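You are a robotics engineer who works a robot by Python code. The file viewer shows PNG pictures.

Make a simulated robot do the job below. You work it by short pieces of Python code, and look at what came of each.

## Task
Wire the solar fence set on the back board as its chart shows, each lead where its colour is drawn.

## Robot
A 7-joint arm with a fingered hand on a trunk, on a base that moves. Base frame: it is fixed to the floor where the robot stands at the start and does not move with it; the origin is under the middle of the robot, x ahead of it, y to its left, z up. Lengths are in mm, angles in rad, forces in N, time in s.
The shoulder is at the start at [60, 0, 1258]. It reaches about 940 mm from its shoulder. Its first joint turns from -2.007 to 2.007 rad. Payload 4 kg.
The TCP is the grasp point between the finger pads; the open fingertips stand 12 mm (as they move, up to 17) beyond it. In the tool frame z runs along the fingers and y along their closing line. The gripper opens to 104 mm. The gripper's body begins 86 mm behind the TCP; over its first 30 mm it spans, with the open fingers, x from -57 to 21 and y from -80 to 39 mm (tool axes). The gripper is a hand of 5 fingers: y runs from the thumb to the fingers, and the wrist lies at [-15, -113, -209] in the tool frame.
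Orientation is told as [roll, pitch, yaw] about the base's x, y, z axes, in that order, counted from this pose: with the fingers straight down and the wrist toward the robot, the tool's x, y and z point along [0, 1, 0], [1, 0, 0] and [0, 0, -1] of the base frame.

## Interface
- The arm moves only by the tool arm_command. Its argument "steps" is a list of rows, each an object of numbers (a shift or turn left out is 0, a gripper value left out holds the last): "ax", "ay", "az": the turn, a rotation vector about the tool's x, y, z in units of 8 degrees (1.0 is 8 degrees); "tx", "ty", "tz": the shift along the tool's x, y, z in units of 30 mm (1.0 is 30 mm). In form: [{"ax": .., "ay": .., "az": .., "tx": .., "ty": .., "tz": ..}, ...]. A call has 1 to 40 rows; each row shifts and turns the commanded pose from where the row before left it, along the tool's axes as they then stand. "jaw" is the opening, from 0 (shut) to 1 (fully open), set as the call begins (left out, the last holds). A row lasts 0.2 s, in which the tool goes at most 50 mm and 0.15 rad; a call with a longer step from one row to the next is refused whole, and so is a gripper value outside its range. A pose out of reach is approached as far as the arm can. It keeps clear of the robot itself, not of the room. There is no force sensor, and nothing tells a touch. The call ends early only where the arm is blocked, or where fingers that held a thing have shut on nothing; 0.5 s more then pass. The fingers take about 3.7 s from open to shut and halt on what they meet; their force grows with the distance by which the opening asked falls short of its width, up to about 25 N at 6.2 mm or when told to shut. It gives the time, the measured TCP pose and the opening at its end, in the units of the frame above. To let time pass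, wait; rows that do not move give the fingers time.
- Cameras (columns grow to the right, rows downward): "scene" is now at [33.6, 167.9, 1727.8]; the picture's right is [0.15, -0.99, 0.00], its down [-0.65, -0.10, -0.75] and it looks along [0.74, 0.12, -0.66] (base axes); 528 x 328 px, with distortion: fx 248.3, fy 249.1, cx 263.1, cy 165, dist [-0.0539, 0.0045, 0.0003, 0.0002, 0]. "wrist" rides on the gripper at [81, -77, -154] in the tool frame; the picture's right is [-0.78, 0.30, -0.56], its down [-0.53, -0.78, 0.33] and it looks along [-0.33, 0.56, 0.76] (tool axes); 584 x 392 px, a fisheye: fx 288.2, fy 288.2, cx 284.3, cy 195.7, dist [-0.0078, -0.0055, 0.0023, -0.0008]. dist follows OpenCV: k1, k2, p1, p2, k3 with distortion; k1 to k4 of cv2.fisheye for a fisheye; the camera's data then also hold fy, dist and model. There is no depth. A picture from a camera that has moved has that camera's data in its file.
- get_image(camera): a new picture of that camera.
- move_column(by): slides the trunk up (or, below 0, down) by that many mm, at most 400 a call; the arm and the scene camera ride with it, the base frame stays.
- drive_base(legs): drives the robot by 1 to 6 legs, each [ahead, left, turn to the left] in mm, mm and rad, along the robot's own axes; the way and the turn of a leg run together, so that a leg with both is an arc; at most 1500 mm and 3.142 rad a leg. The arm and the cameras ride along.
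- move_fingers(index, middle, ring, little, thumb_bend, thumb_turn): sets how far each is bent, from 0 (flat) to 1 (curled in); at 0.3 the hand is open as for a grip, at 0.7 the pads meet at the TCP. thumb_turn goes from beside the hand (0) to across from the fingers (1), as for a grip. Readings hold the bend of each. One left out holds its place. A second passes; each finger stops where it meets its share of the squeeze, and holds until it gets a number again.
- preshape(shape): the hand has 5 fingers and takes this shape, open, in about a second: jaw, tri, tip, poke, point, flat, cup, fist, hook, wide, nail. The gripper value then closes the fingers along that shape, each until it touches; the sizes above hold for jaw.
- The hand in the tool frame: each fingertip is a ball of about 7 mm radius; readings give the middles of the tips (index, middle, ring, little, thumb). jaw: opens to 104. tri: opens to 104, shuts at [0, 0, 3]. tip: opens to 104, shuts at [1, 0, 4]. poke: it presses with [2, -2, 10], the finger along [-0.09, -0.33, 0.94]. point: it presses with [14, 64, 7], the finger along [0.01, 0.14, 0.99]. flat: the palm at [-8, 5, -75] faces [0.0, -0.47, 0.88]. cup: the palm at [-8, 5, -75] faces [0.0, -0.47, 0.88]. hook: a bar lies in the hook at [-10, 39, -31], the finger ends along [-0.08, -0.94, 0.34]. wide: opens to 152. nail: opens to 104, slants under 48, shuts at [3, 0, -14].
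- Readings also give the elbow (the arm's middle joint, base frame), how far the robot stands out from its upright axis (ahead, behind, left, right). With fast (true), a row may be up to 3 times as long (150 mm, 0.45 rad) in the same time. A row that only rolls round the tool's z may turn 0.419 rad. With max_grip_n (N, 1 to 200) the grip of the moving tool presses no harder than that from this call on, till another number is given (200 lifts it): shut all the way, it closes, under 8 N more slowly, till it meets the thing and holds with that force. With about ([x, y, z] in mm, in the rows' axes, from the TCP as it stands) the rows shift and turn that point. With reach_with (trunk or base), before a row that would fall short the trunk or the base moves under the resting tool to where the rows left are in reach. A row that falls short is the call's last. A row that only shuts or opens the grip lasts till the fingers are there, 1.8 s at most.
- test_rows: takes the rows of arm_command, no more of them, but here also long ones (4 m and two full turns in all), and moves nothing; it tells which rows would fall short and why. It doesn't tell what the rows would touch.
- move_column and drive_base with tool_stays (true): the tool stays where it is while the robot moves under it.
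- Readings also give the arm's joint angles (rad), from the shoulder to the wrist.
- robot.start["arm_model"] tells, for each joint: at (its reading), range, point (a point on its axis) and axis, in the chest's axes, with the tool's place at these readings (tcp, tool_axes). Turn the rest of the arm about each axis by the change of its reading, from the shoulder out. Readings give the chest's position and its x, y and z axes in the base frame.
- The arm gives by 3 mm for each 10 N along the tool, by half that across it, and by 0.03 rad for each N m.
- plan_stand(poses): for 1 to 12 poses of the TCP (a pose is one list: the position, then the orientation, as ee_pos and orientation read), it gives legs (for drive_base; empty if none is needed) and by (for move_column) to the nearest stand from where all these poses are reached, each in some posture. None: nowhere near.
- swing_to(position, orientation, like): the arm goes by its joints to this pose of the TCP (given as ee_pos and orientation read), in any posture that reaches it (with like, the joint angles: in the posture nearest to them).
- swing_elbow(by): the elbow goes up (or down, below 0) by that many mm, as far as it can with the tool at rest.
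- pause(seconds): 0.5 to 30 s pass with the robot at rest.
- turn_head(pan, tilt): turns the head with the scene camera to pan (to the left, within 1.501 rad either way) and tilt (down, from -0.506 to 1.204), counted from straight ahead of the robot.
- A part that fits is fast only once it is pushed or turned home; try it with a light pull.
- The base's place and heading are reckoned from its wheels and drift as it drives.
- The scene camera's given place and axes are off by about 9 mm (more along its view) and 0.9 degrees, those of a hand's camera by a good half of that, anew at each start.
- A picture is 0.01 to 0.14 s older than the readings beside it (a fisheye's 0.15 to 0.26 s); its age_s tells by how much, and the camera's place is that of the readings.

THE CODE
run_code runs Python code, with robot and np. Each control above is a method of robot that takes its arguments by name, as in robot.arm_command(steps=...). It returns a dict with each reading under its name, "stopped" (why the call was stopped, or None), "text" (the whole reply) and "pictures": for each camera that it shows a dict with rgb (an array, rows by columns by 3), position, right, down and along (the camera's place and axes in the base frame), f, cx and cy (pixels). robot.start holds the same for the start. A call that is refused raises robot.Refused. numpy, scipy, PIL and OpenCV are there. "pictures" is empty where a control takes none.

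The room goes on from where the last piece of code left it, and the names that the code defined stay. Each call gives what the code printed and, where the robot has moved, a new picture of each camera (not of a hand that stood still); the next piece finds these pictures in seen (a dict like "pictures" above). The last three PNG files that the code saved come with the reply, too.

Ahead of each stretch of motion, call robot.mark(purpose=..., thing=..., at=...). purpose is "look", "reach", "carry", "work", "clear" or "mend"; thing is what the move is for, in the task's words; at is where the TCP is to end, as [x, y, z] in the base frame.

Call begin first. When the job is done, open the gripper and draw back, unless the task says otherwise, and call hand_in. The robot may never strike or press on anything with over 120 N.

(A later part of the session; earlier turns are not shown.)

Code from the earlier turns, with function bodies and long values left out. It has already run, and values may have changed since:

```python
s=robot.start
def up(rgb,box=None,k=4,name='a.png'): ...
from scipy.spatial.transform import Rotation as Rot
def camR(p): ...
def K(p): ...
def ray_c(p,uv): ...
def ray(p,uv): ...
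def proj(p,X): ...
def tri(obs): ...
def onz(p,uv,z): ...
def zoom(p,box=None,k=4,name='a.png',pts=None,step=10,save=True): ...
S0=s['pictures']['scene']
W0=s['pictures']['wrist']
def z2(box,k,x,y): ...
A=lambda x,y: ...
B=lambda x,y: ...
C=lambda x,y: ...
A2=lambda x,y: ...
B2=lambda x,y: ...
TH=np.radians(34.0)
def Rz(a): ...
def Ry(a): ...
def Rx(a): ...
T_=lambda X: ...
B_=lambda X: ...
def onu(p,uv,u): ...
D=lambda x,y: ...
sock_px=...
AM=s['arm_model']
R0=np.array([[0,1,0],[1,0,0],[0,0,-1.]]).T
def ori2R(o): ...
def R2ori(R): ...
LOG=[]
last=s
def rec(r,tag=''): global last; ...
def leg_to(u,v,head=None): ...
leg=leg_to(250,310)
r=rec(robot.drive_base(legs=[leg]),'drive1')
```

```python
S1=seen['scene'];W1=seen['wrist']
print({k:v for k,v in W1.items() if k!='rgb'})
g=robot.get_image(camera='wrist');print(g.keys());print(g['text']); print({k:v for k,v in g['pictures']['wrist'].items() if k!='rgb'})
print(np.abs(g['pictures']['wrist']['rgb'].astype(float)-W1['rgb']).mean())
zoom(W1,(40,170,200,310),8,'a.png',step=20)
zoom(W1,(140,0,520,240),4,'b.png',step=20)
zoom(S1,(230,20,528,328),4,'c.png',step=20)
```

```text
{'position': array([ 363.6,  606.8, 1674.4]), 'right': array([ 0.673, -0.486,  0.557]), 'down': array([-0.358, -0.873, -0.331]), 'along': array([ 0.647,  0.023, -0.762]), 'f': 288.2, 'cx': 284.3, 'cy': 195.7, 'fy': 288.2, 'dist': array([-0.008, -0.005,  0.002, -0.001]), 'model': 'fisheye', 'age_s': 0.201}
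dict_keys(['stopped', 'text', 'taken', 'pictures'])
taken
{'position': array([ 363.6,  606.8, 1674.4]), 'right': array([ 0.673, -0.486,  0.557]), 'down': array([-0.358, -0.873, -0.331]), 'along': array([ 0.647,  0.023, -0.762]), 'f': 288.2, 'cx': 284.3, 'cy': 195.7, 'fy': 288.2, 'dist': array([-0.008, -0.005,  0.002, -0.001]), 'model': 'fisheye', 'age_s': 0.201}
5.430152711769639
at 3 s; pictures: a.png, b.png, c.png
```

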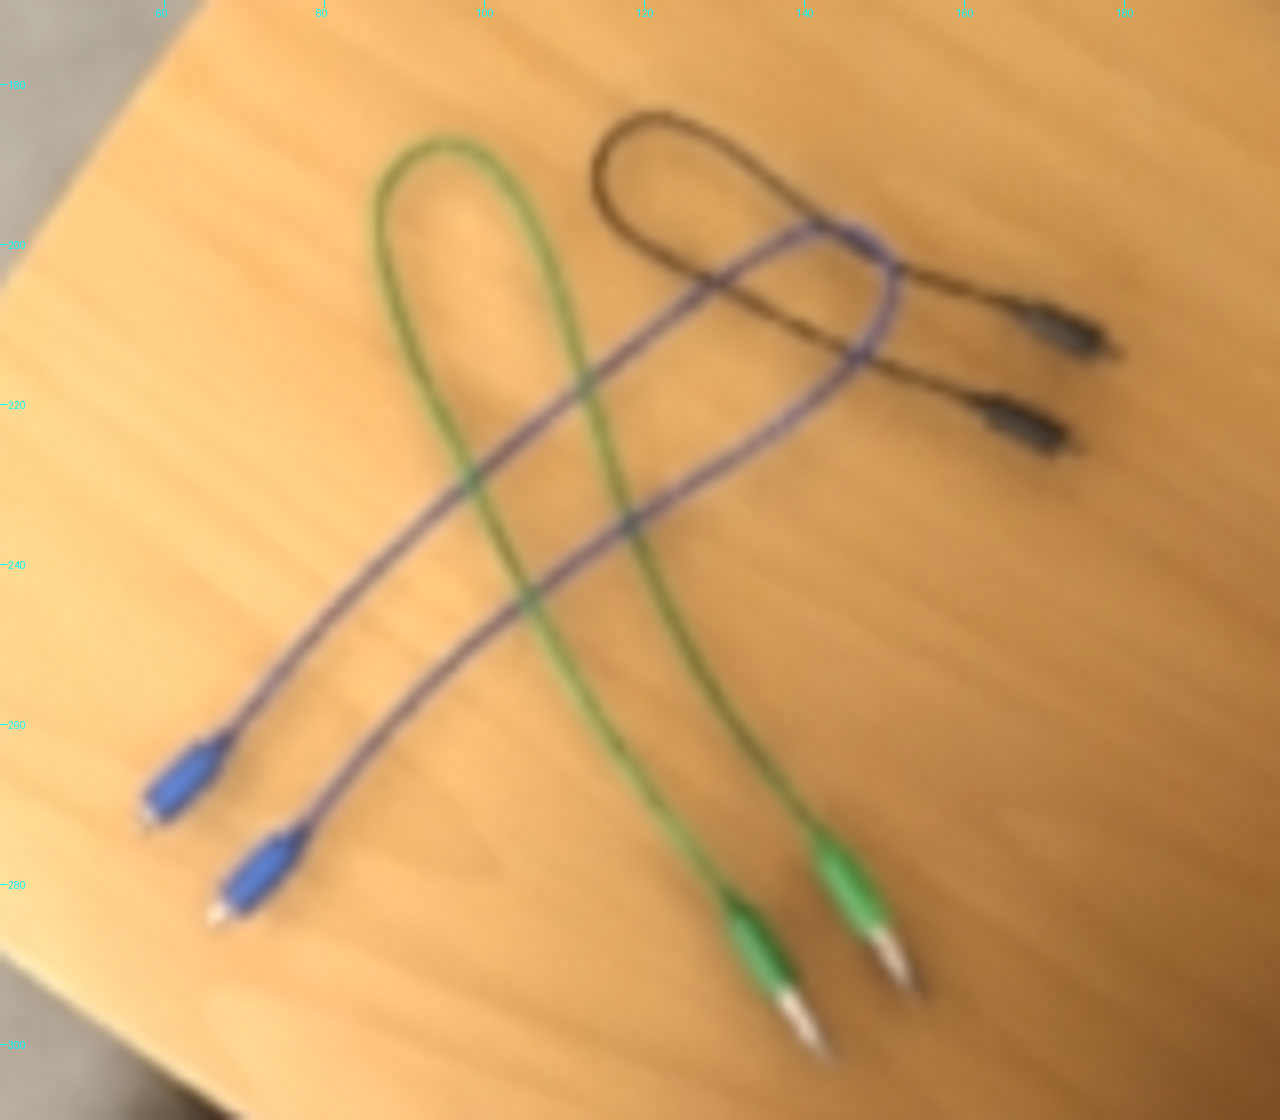

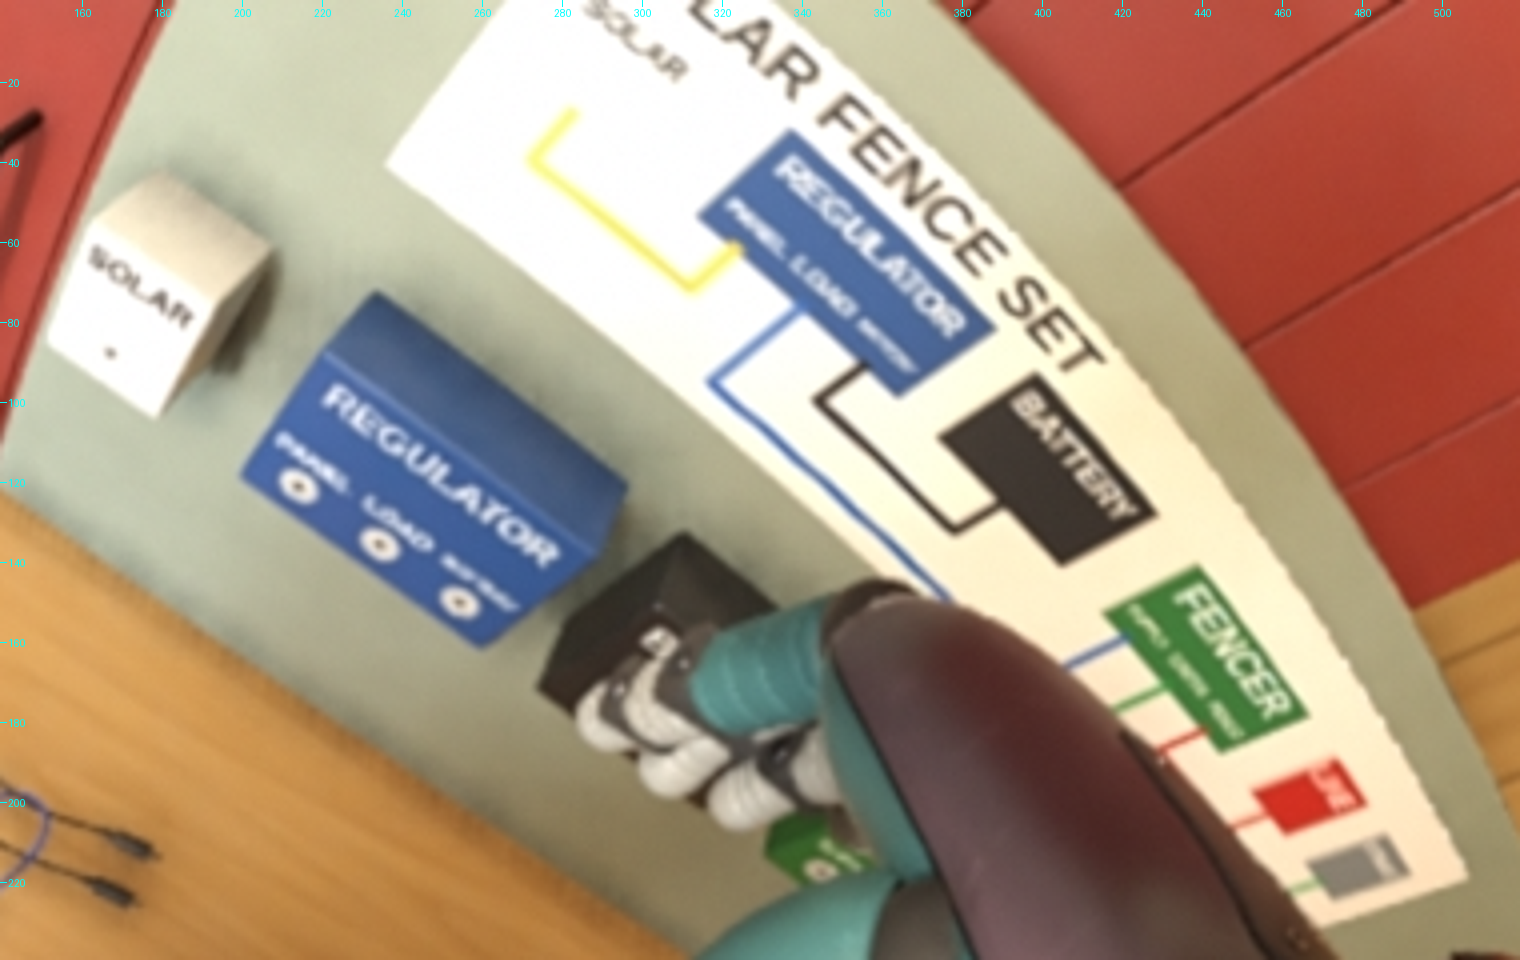

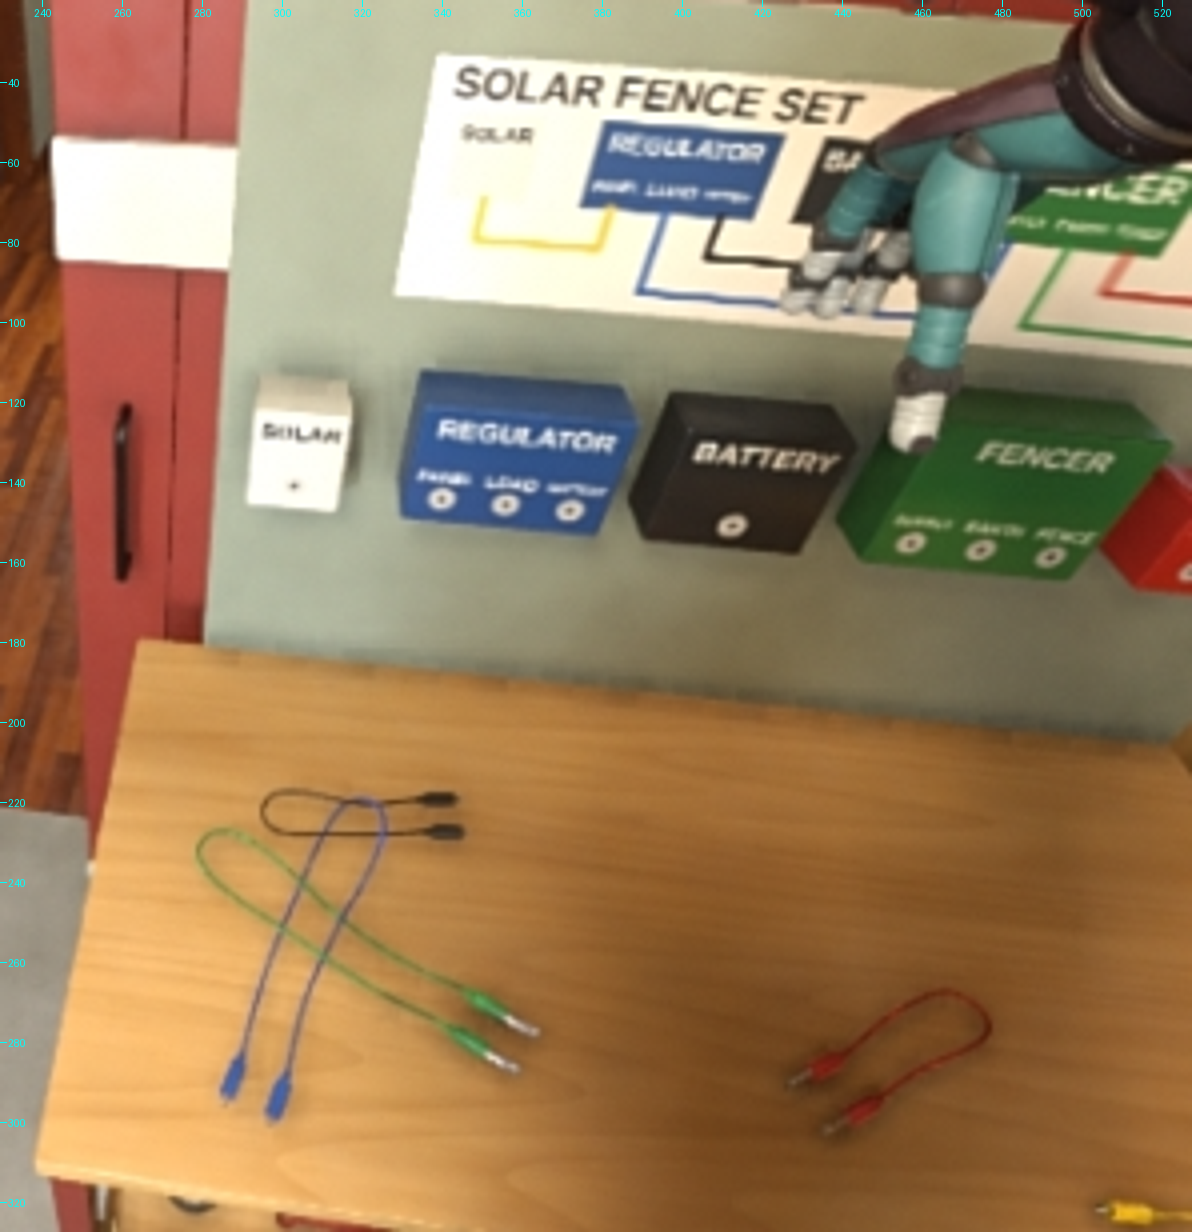

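```python
import time
def snap(cam='wrist',n=8):
    ps=[robot.get_image(camera=cam)['pictures'][cam] for i in range(n)]
    p=dict(ps[-1]); p['f32']=np.mean([q['rgb'].astype(np.float32) for q in ps],axis=0); p['rgb']=p['f32'].round().astype(np.uint8)
    p['means']=[round(float(q['rgb'].mean()),1) for q in ps]
    p['read']={k:v for k,v in last.items() if k not in('pictures','text')}
    return p
t0=time.time(); W1=snap('wrist',12); S1=snap('scene',12); print(time.time()-t0, W1['means'], S1['means'])
zoom(W1,(85,185,165,260),14,'a.png',step=20)
zoom(S1,(285,210,345,270),16,'b.png',step=20)
E=lambda x,y:z2((40,170),8,x,y);F=lambda x,y:z2((140,0),4,x,y);G=lambda x,y:z2((230,20),4,x,y)
pr={'b1':(E(182,783),G(233,1078)),'b2':(E(257,876),G(279,1097)),'g1':(E(852,892),G(485,1005)),'g2':(E(762,955),G(470,1043)),'k1':(E(1065,331),G(440,799)),'k2':(E(1028,425),G(447,832)),
'solar':(F(110,353),G(294,485)),'panel':(F(298,486),G(441,498)),'load':(F(380,545),G(505,504)),'rbat':(F(459,603),G(569,510)),'backL':((119,108),G(139,640)),'frontL':((8,262),G(35,1165))}
for n,(a,b) in pr.items():
    X,r=tri([(W1,np.array(a)),(S1,b)]);print(n,T_(X).round(1),r)
```

```text
14.41797161102295 [115.8, 127.0, 121.3, 110.2, 124.1, 108.8, 121.3, 116.7, 123.4, 116.9, 119.0, 125.5] [125.3, 125.3, 125.3, 125.3, 125.3, 125.3, 125.3, 125.3, 125.3, 125.3, 125.3, 125.3]
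b1 [640.9 449.2 872.5] [array([0.9, 1.6]), array([-1.1, -1. ])]
b2 [628.6 411.1 877.4] [array([1. , 1.8]), array([-1.3, -1. ])]
g1 [729.9 231.6 877.1] [array([0.7, 1.1]), array([-0.9, -0.5])]
g2 [695.1 248.8 875.4] [array([1. , 1.4]), array([-1.3, -0.8])]
k1 [942.  256.  888.9] [array([0.5, 1. ]), array([-0.7, -0.4])]
k2 [905.9 251.  883.4] [array([0.6, 1. ]), array([-0.7, -0.5])]
solar [1073.   435.1 1169.3] [array([-0.1, -0.6]), array([0.2, 0.3])]
panel [1062.3  299.5 1177. ] [array([-0.1, -0.3]), array([0.2, 0.1])]
load [1058.1  242.2 1179.8] [array([-0.1, -0.2]), array([0.1, 0.1])]
rbat [1052.4  186.8 1183.8] [array([0. , 0.1]), array([-0.1, -0. ])]
backL [1145.2  593.8  869.1] [array([-0.1, -0.3]), array([0.2, 0.2])]
frontL [558.8 603.5 848. ] [array([0.9, 1.8]), array([-1.2, -1.2])]
at 3 s; pictures: a.png, b.png
```

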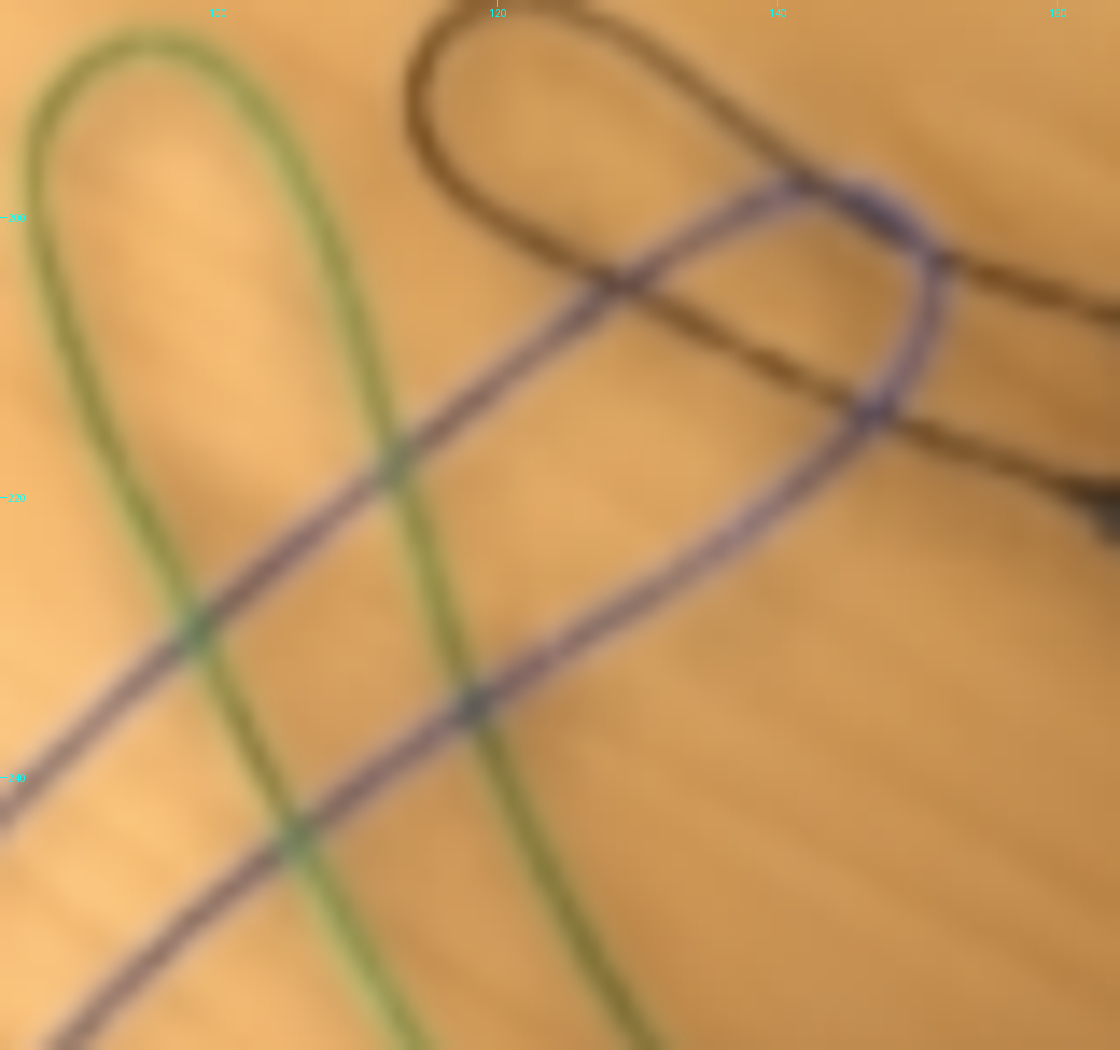

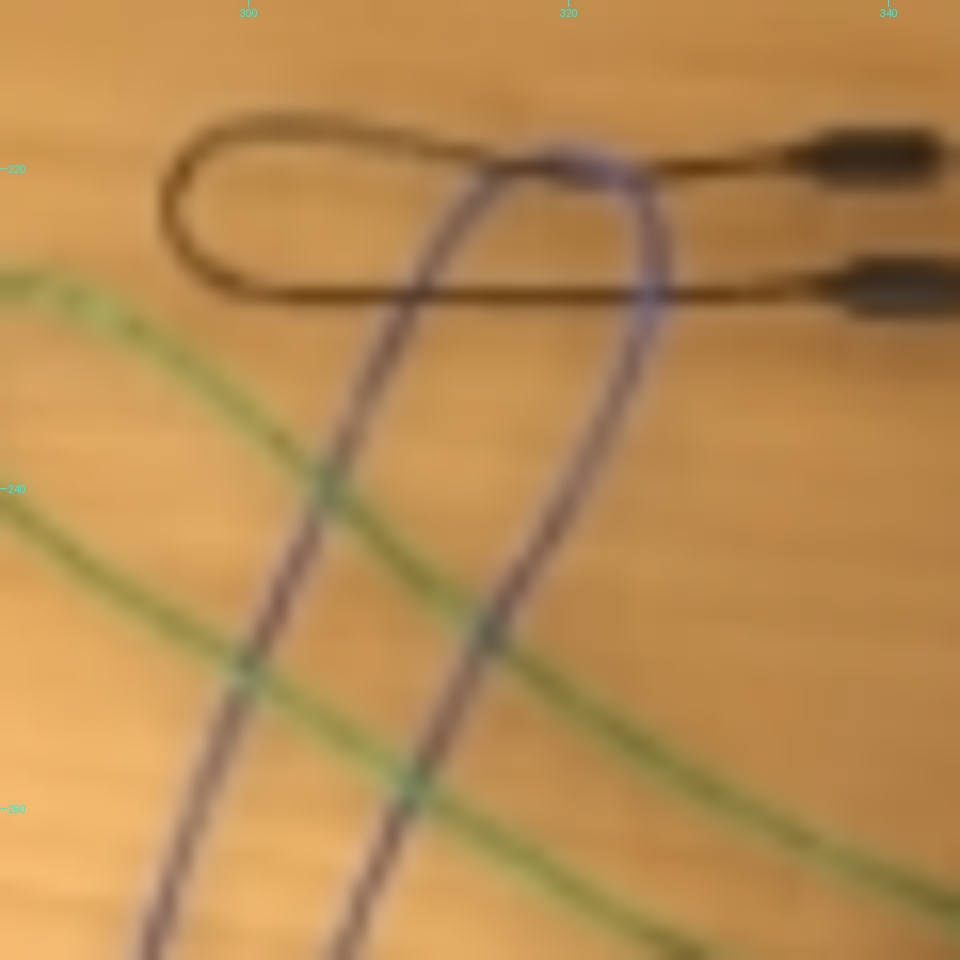

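```python
robot.mark(purpose='reach',thing='green lead',at=B_([730,232,877]).round().tolist())
r=rec(robot.preshape(shape='tip'),'tip');print(r['text'])
S2=snap('scene',2);W2=snap('wrist',2)
zoom(S2,(410,0,528,140),7,'a.png',step=20)
zoom(W2,(210,120,470,360),4,'b.png',step=20)
```

```text
t: 3.8
ee_pos: [472.2, 580.1, 1520.4]
orientation: [-0.003, 0.003, 0.578]
finger_gap: 97.9
shape: tip
bend: [0.31, 0.9, 0.92, 0.92, 0.33, 0.97]
fingertips: [[-0.2, 58.0, 2.6], [-8.7, -4.3, -42.8], [-25.1, -7.8, -50.5], [-36.1, -10.9, -55.6], [0.0, -58.2, 2.4]]
joint angles: [-0.709, -0.096, -0.935, 1.269, 0.073, 1.304, -0.248]
elbow: [76.4, 400.1, 1605.1]
trunk travel left (down, up): [-838.0, 152.0]
robot x, y, heading: [33.0, 403.8, 0.58]
stands out: [533.0, 276.0, 276.0, 276.0]
chest position: [33.6, 399.2, 1257.8]
chest axes: [[0.8376, 0.5463, -0.0006], [-0.5463, 0.8376, -0.0004], [0.0003, 0.0006, 1.0]]
head pan, tilt: [0.155, 0.723]
at 4 s; pictures: scene, wrist, a.png, b.png
```

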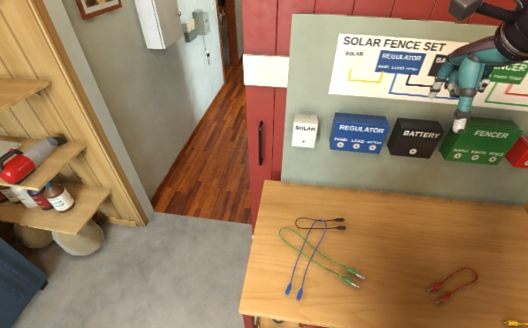

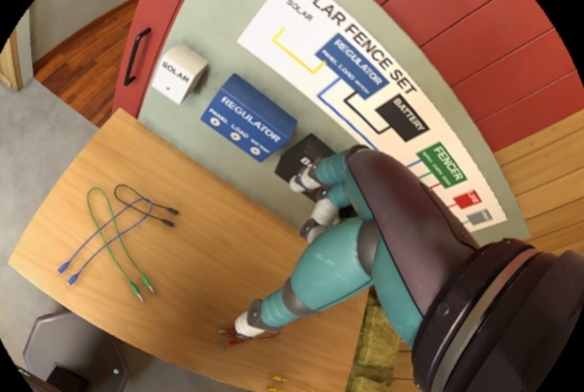

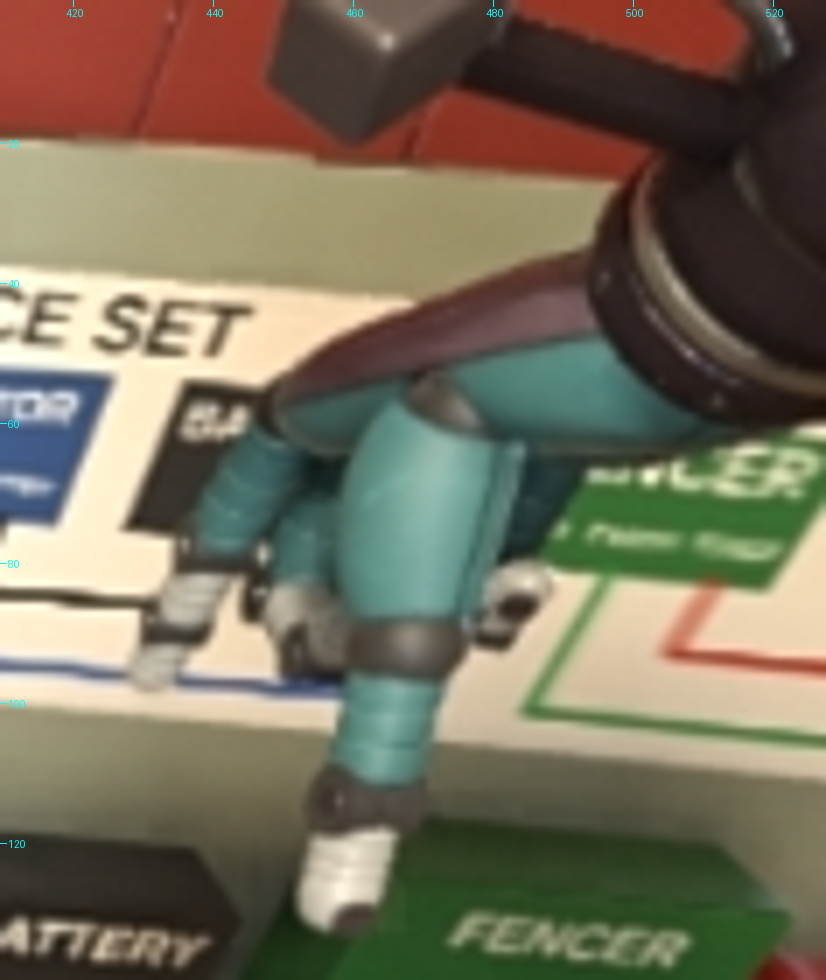

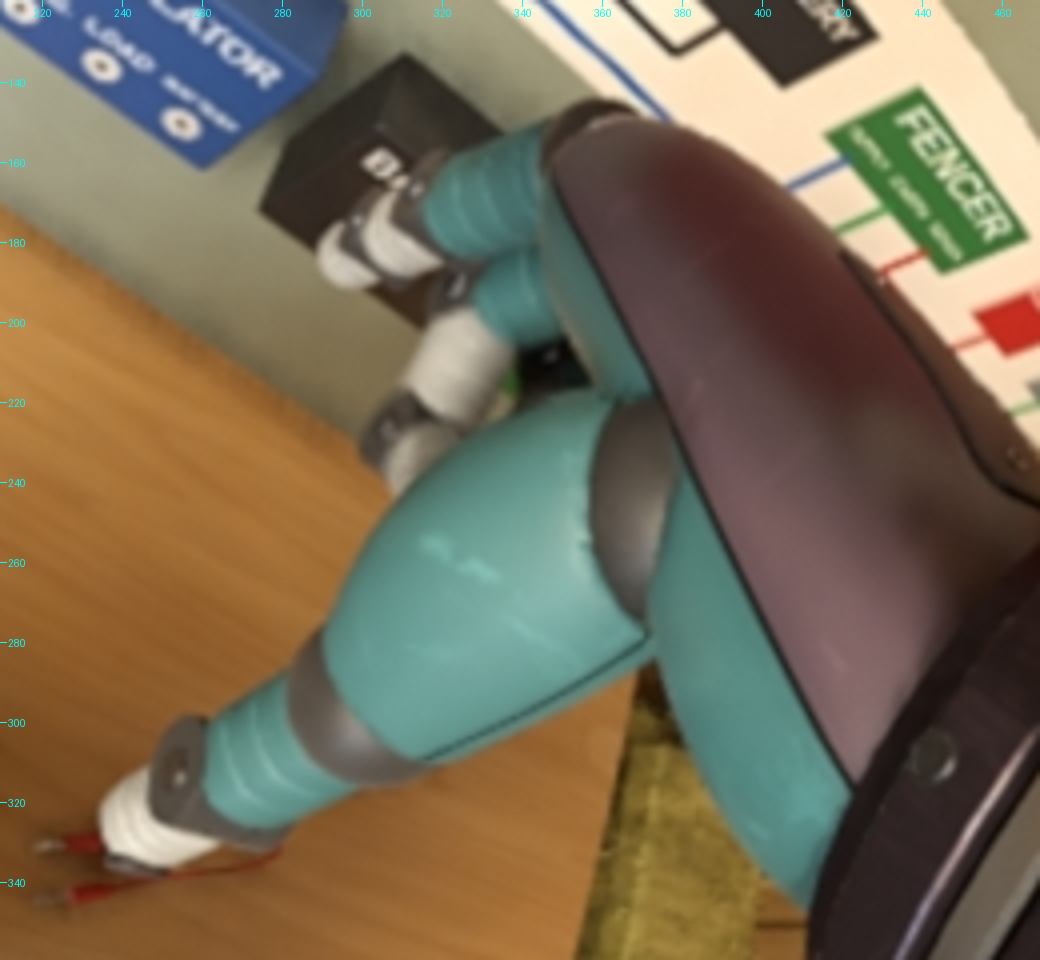

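```python
q0=np.array(AM['at']);QR=np.array(AM['range']);JP=np.array(AM['point']);JA=np.array(AM['axis']);JA/=np.linalg.norm(JA,axis=1)[:,None]
tcp0=np.array(AM['tcp']);TA=np.array(AM['tool_axes']).T
def rod(a,t):
    Kk=np.array([[0,-a[2],a[1]],[a[2],0,-a[0]],[-a[1],a[0],0]]);return np.eye(3)+np.sin(t)*Kk+(1-np.cos(t))*Kk@Kk
def fk(q,full=False):
    R=np.eye(3);t=np.zeros(3);P=[];Ax=[]
    for i in range(7):
        P.append(R@JP[i]+t);Ax.append(R@JA[i])
        Ri=rod(JA[i],q[i]-q0[i]); t=t+R@(JP[i]-Ri@JP[i]); R=R@Ri
    if full: return R@tcp0+t,R@TA,np.array(P),np.array(Ax)
    return R@tcp0+t,R@TA
def ik(p,R,q,it=60,center=0.0):
    q=np.array(q,float)
    for k in range(it):
        pp,RR,P,Ax=fk(q,True)
        e=np.r_[(p-pp)/300,Rot.from_matrix(R@RR.T).as_rotvec()]
        if np.linalg.norm(e)<1e-4 and (center==0 or k>it-10): break
        J=np.r_[np.cross(Ax,pp-P).T/300,Ax.T]
        Ji=J.T@np.linalg.inv(J@J.T+1e-3*np.eye(6))
        dq=Ji@e
        if center and k<it-10:
            z=(q-QR.mean(1))/(np.diff(QR)[:,0]/2); dq+=(np.eye(7)-Ji@J)@(-center*z**3)
        dq*=min(1,0.4/np.abs(dq).max()); q=np.clip(q+dq,QR[:,0],QR[:,1])
    return q,np.linalg.norm(e)
def Rtool(psi,a,rho=0):   # table frame, degrees
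    psi,a,rho=np.radians([psi,a,rho])
    M=np.array([[np.cos(a),0,np.sin(a)],[0,-1,0],[np.sin(a),0,-np.cos(a)]]).T
    return Rz(psi)@Rx(rho)@M
def pose(r=None):
    r=r or last
    return T_(r['ee_pos']),Rz(-TH)@ori2R(r['orientation'])
for p,r_ in ((W0,s),(W1,W1['read']),(W2,W2['read'])):
    R=ori2R(r_['orientation']);print((p['position']-r_['ee_pos'])@R,Rot.from_matrix(R.T@camR(p)).as_rotvec()*1000)
    pp,RR=fk(r_['joint angles']);Cx=np.array(r_['chest axes']).T;print('  fk',Cx@pp+r_['chest position']-r_['ee_pos'])
rng=np.random.default_rng(0)
def sols(p,R,base,n=30):
    out=[]
    for i in range(n):
        q,e=ik(np.array(p)-base,R,rng.uniform(QR[:,0],QR[:,1])*[.5,.5,.5,1,1,1,1],80,0.5)
        if e<2e-3 and not any(np.abs(q-o).max()<.3 for o in out): out.append(q)
    return out
for nm,p,R,b in [('g pick',[730,232,880],Rtool(-115,38),[250,315,1258]),('earth',[1070,-209,1160],Rtool(0,38),[260,-200,1258]),('stake',[1070,-546,1160],Rtool(0,38),[260,-200,1258]),
   ('2nd back',[880,0,880],Rtool(180,38),[260,0,1258]),('2nd left',[950,0,880],Rtool(100,38),[260,0,1258]),('2nd right',[950,0,880],Rtool(-100,38),[260,0,1258]),('black',[905,251,880],Rtool(-80,38),[260,200,1258])]:
    print(nm)
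    for q in sols(p,R,np.array(b)): print('  ',q.round(2),(fk(q,True)[2][3]+b).round())
```

```text
[  82.515  -75.552 -155.965] [-673.97   672.648 2507.293]
  fk [-0.566 -0.303  1.204]
[  81.06   -76.916 -154.114] [-671.341  674.047 2507.184]
  fk [-1.03  -2.595 -1.056]
[  80.983  -76.997 -154.113] [-670.75   674.722 2506.57 ]
  fk [-1.03  -2.473 -1.127]
g pick
   [ 0.19  1.5   0.4   0.94 -0.57  1.68 -2.22] [ 652.  247. 1282.]
   [-0.46  1.78 -1.18  0.94 -2.21 -1.82  0.22] [ 616.  466. 1185.]
   [ 0.38  1.64  0.86  0.94  2.15 -1.84  1.09] [ 633.  185. 1235.]
earth
   [ 0.15  1.11  0.75  0.95  1.51 -1.23 -0.56] [ 629. -247. 1413.]
   [-0.62  1.3  -1.24  0.95  0.49  0.81  1.84] [ 594.   -4. 1351.]
   [-0.64  1.55 -1.74  0.95 -2.02 -0.99 -1.52] [ 599.    9. 1264.]
stake
   [ 0.08  1.26 -0.92  0.72  0.52  0.58  1.37] [ 651. -227. 1366.]
   [ 0.67  1.28  1.    0.72  1.4  -0.92 -1.09] [ 583. -408. 1359.]
   [ 0.    1.47 -1.56  0.72 -1.83 -0.76 -1.99] [ 668. -201. 1293.]
2nd back
2nd left
   [ 0.07  1.47 -0.41  1.04 -1.39 -1.02  1.82] [ 667.  -25. 1293.]
   [ 0.61  1.53  0.64  1.04  0.5   0.53 -0.99] [ 607. -199. 1271.]
   [ 0.83  1.87  1.33  1.04  2.29 -0.6   2.89] [ 546. -247. 1157.]
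   [ 0.69  1.61  0.84  1.04  0.1   0.49 -0.76] [ 589. -223. 1243.]
   [-0.14  2.32 -2.25  1.04 -2.86  1.51 -0.54] [ 572.   36. 1019.]
2nd right
black
at 4 s; pictures: none, as the robot has not moved
```

```python
from scipy.interpolate import PchipInterpolator, CubicSpline
def par(R,near=0):
    # R = Rz(psi)Rx(rho)M(a)
    y=-R[:,1]; rho=np.arcsin(y[2]); psi=np.arctan2(-y[0],y[1])
    M=(Rz(psi)@Rx(rho)).T@R; a=np.arctan2(M[2,0],M[0,0])
    psi=np.degrees(psi); psi+=360*np.round((near-psi)/360)
    return np.array([psi,np.degrees(a),np.degrees(rho)])
PSI=90.
def cur6():
    p,R=pose(); return np.r_[p,par(R,PSI)]
def rows_from(poses):
    rows=[]
    for (p0,Ra),(p1,Rb) in zip(poses[:-1],poses[1:]):
        t=Ra.T@(p1-p0)/30; w=np.degrees(Rot.from_matrix(Ra.T@Rb).as_rotvec())/8
        rows.append(dict(tx=float(t[0]),ty=float(t[1]),tz=float(t[2]),ax=float(w[0]),ay=float(w[1]),az=float(w[2])))
    return rows
def plan(wps,v=36,w=0.125,start=None,nmin=2):
    W=np.array([cur6() if start is None else start]+[list(x) for x in wps],float)
    def cost(a,b): return max(np.linalg.norm(a[:3]-b[:3])/v,Rot.from_matrix(Rtool(*a[3:]).T@Rtool(*b[3:])).magnitude()/w,1e-6)
    sN=np.r_[0,np.cumsum([max(np.linalg.norm(a[:3]-b[:3])/v,np.radians(np.linalg.norm(a[3:]-b[3:]))/w,1e-3) for a,b in zip(W[:-1],W[1:])])]
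    f=PchipInterpolator(sN,W); ss=np.linspace(0,sN[-1],200); X=f(ss)
    c=np.r_[0,np.cumsum([cost(a,b) for a,b in zip(X[:-1],X[1:])])]
    n=nmin
    while True:
        sp=np.minimum(1,np.minimum(np.arange(n)+1,n-np.arange(n))/2.5)
        if sp.sum()>=c[-1]: break
        n+=1
    X=f(np.interp(np.r_[0,np.cumsum(sp)]/sp.sum()*c[-1],c,ss))
    return X
def rowsX(X): return rows_from([(x[:3],Rtool(*x[3:])) for x in X])
def test(wps,**k):
    X=plan(wps,**k); 
    if len(X)>41: X=X[np.linspace(0,len(X)-1,41).round().astype(int)]
    t=robot.test_rows(steps=rowsX(X)); print(len(X)-1,'rows:',t['text']); return t
def status():
    print('t',last['t'],'pose',cur6().round(1),'gap',last['finger_gap'],'q',last['joint angles'],'elbow',T_(last['elbow']).round(),'chest',T_(last['chest position']).round())
def runX(X,tag='',**kw):
    global PSI
    rows=rowsX(X)
    for i in range(0,len(rows),40):
        r=rec(robot.arm_command(steps=rows[i:i+40],**kw),tag)
        if r['stopped']: break
    PSI=X[-1][3]
    status(); print('   err',(cur6()-X[-1]).round(2))
    return r
def go(wps,v=36,w=0.125,tag='',nmin=2,**kw): return runX(plan(wps,v,w,nmin=nmin),tag,**kw)
print(cur6())
wpsG=[[730,232,1000,245,38,0]]
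t=test(wpsG+[[730,232,885,245,38,0]]);print(t.keys())
XG=plan(wpsG);print(len(XG))
```

```text
[ 715.859  216.874 1520.4     89.117   -0.172    0.172]
31 rows: would fall short: row 14, 15, 16, 17, 18, 19, 20, 21, 22 (row 14: joint 6 at its end (1 is at the shoulder); short by 4.0 mm and 0.035 rad; another posture of the arm reaches the last pose; with reach_with the robot looks for a place from which the rows are in reach)
fingertips at the last pose, as now bent (base frame): [[419.0, 590.0, 883.0], [474.0, 637.0, 916.0], [475.0, 654.0, 913.0], [473.0, 668.0, 911.0], [536.0, 609.0, 883.0]]
dict_keys(['stopped', 'text', 'would fall short', 'fingertips at the last pose, as now bent (base frame)', 'pictures'])
26
at 6 s; pictures: scene, wrist
```

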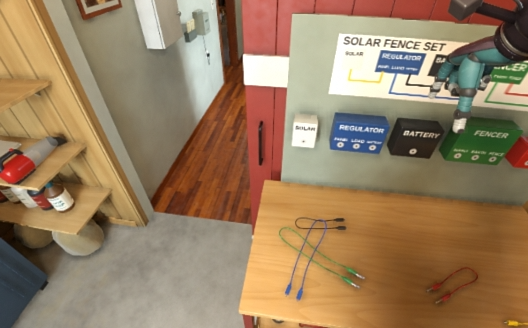

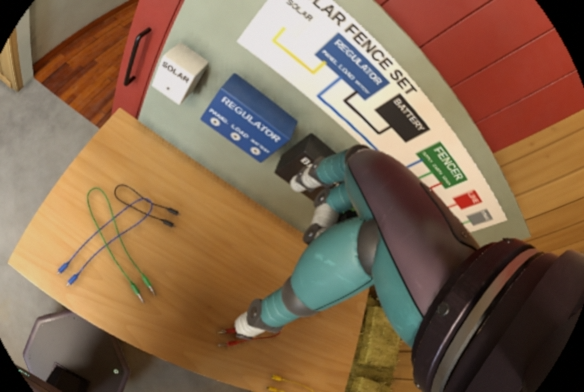

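```python
wpsG=[[730,240,1130,130,5,0],[720,235,1020,190,20,0],[730,232,945,245,36,0]]
t=test(wpsG+[[730,232,880,245,36,0]])
print(t['would fall short'])
if not t['would fall short'] or 'none' in str(t['would fall short']).lower()[:8]:
    robot.mark(purpose='reach',thing='green lead',at=B_([730,232,877]).round().tolist())
    go(wpsG[:1],jaw=0.3)
    W3=snap('wrist',4);S3=snap('scene',2);print(last['fingertips'])
    zoom(W3,(0,0,400,392),4,'a.png',step=20)
```

```text
32 rows: every row is in reach
fingertips at the last pose, as now bent (base frame): [[419.0, 590.0, 877.0], [474.0, 635.0, 912.0], [475.0, 653.0, 909.0], [473.0, 667.0, 908.0], [536.0, 609.0, 878.0]]
Traceback (most recent call last):
  File "code13", line 4, in <module>
    print(t['would fall short'])
          ~^^^^^^^^^^^^^^^^^^^^
KeyError: 'would fall short'
at 8 s; pictures: scene, wrist
```

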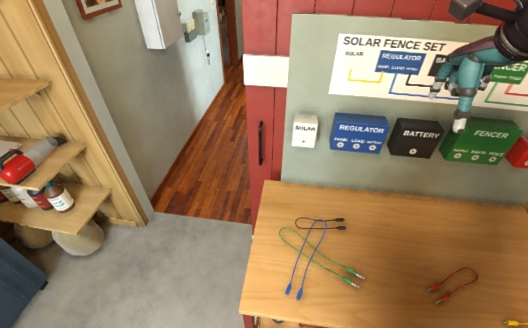

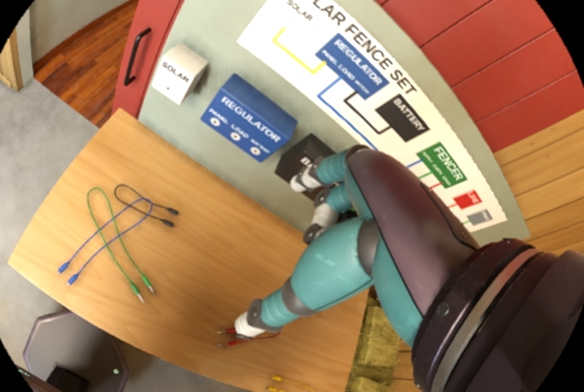

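```python
robot.mark(purpose='reach',thing='green lead',at=B_([730,232,877]).round().tolist())
go(wpsG[:1],jaw=0.3)
W3=snap('wrist',4);S3=snap('scene',2);print(last['fingertips'])
zoom(W3,(60,0,460,392),4,'a.png',step=20)
```

```text
t 11.4 pose [ 732.4  239.5 1129.2  130.1    5.2   -0.1] gap 31.9 q [-0.279, 0.585, -0.899, 1.92, 1.29, 1.157, -1.967] elbow [ 499.  363. 1549.] chest [ 252.  313. 1257.]
   err [ 2.43 -0.53 -0.8   0.08  0.16 -0.11]
[[0.0, 21.9, 3.9], [-8.7, -4.1, -47.0], [-24.9, -7.0, -55.7], [-36.0, -7.6, -62.7], [-0.3, -24.3, 2.6]]
at 11 s; pictures: scene, wrist, a.png
```

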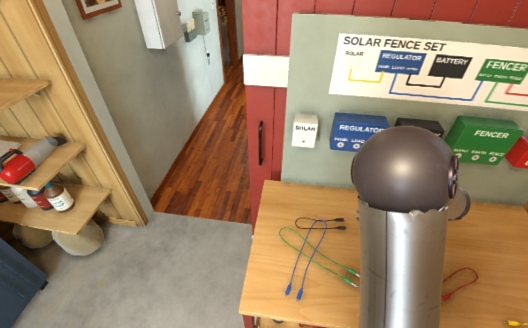

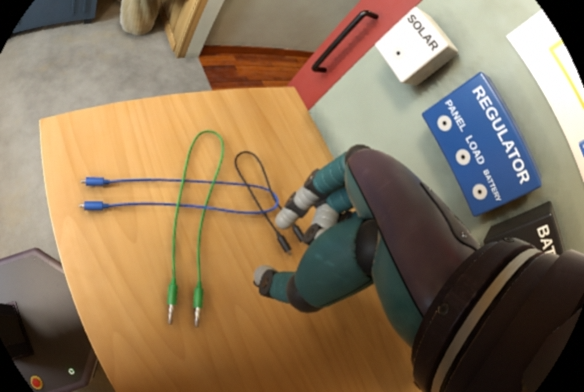

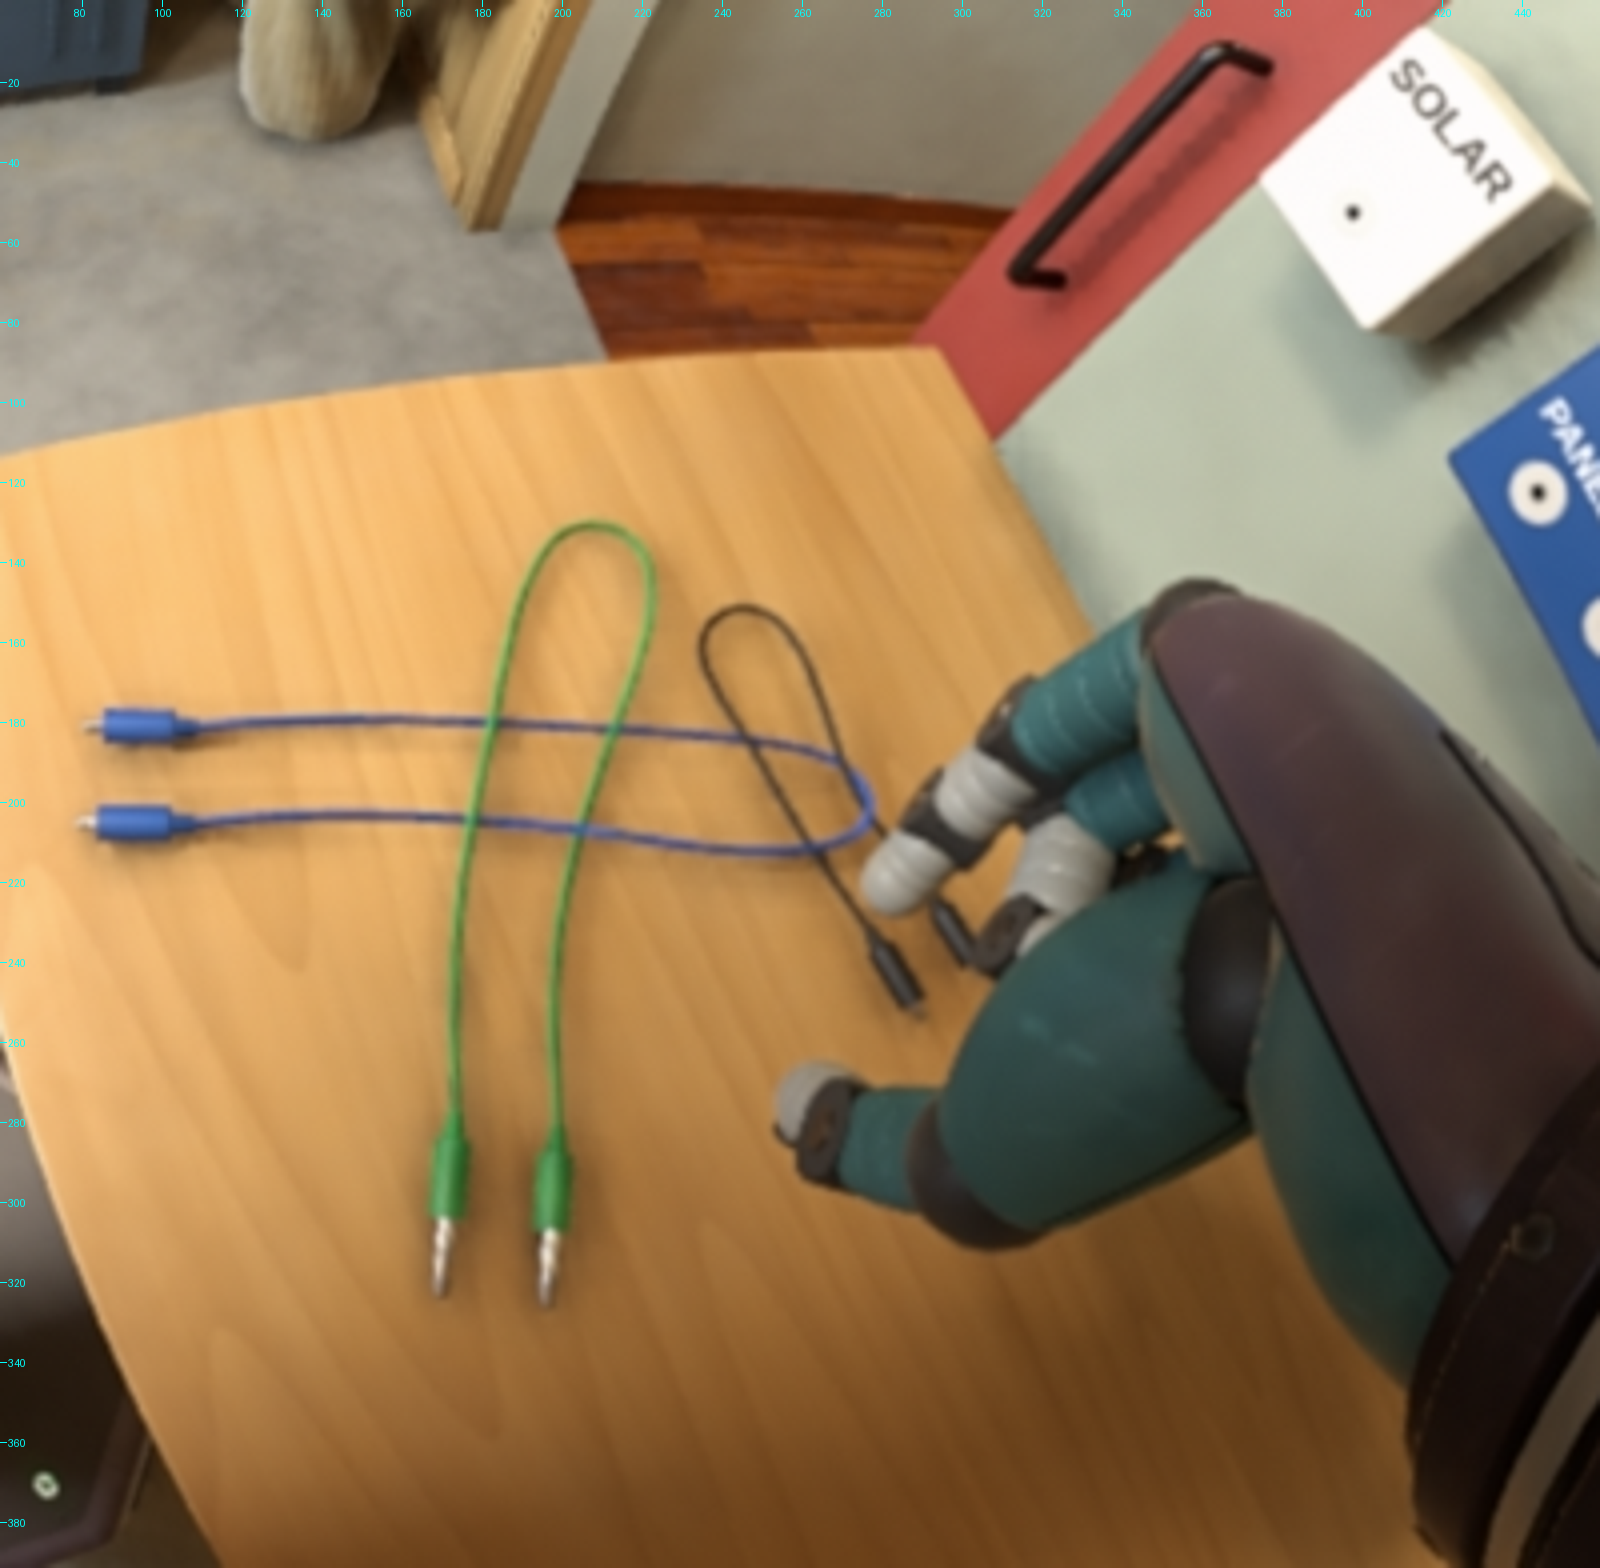

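```python
go(wpsG[1:2])
W4=snap('wrist',4);print(last['fingertips'])
zoom(W4,(100,0,460,392),4,'a.png',step=20)
zoom(W3,(165,165,290,225),12,'b.png',step=20)
```

```text
t 14.0 pose [ 718.8  233.5 1021.1  189.8   19.8    0.2] gap 31.9 q [-0.084, 1.077, -0.653, 1.388, 0.866, 1.63, -2.442] elbow [ 616.  330. 1422.] chest [ 255.  313. 1258.]
   err [-1.25 -1.5   1.1  -0.21 -0.23  0.17]
[[0.0, 21.9, 3.9], [-8.7, -4.1, -47.0], [-24.9, -7.0, -55.7], [-36.0, -7.6, -62.7], [-0.3, -24.3, 2.6]]
at 14 s; pictures: scene, wrist, a.png, b.png
```

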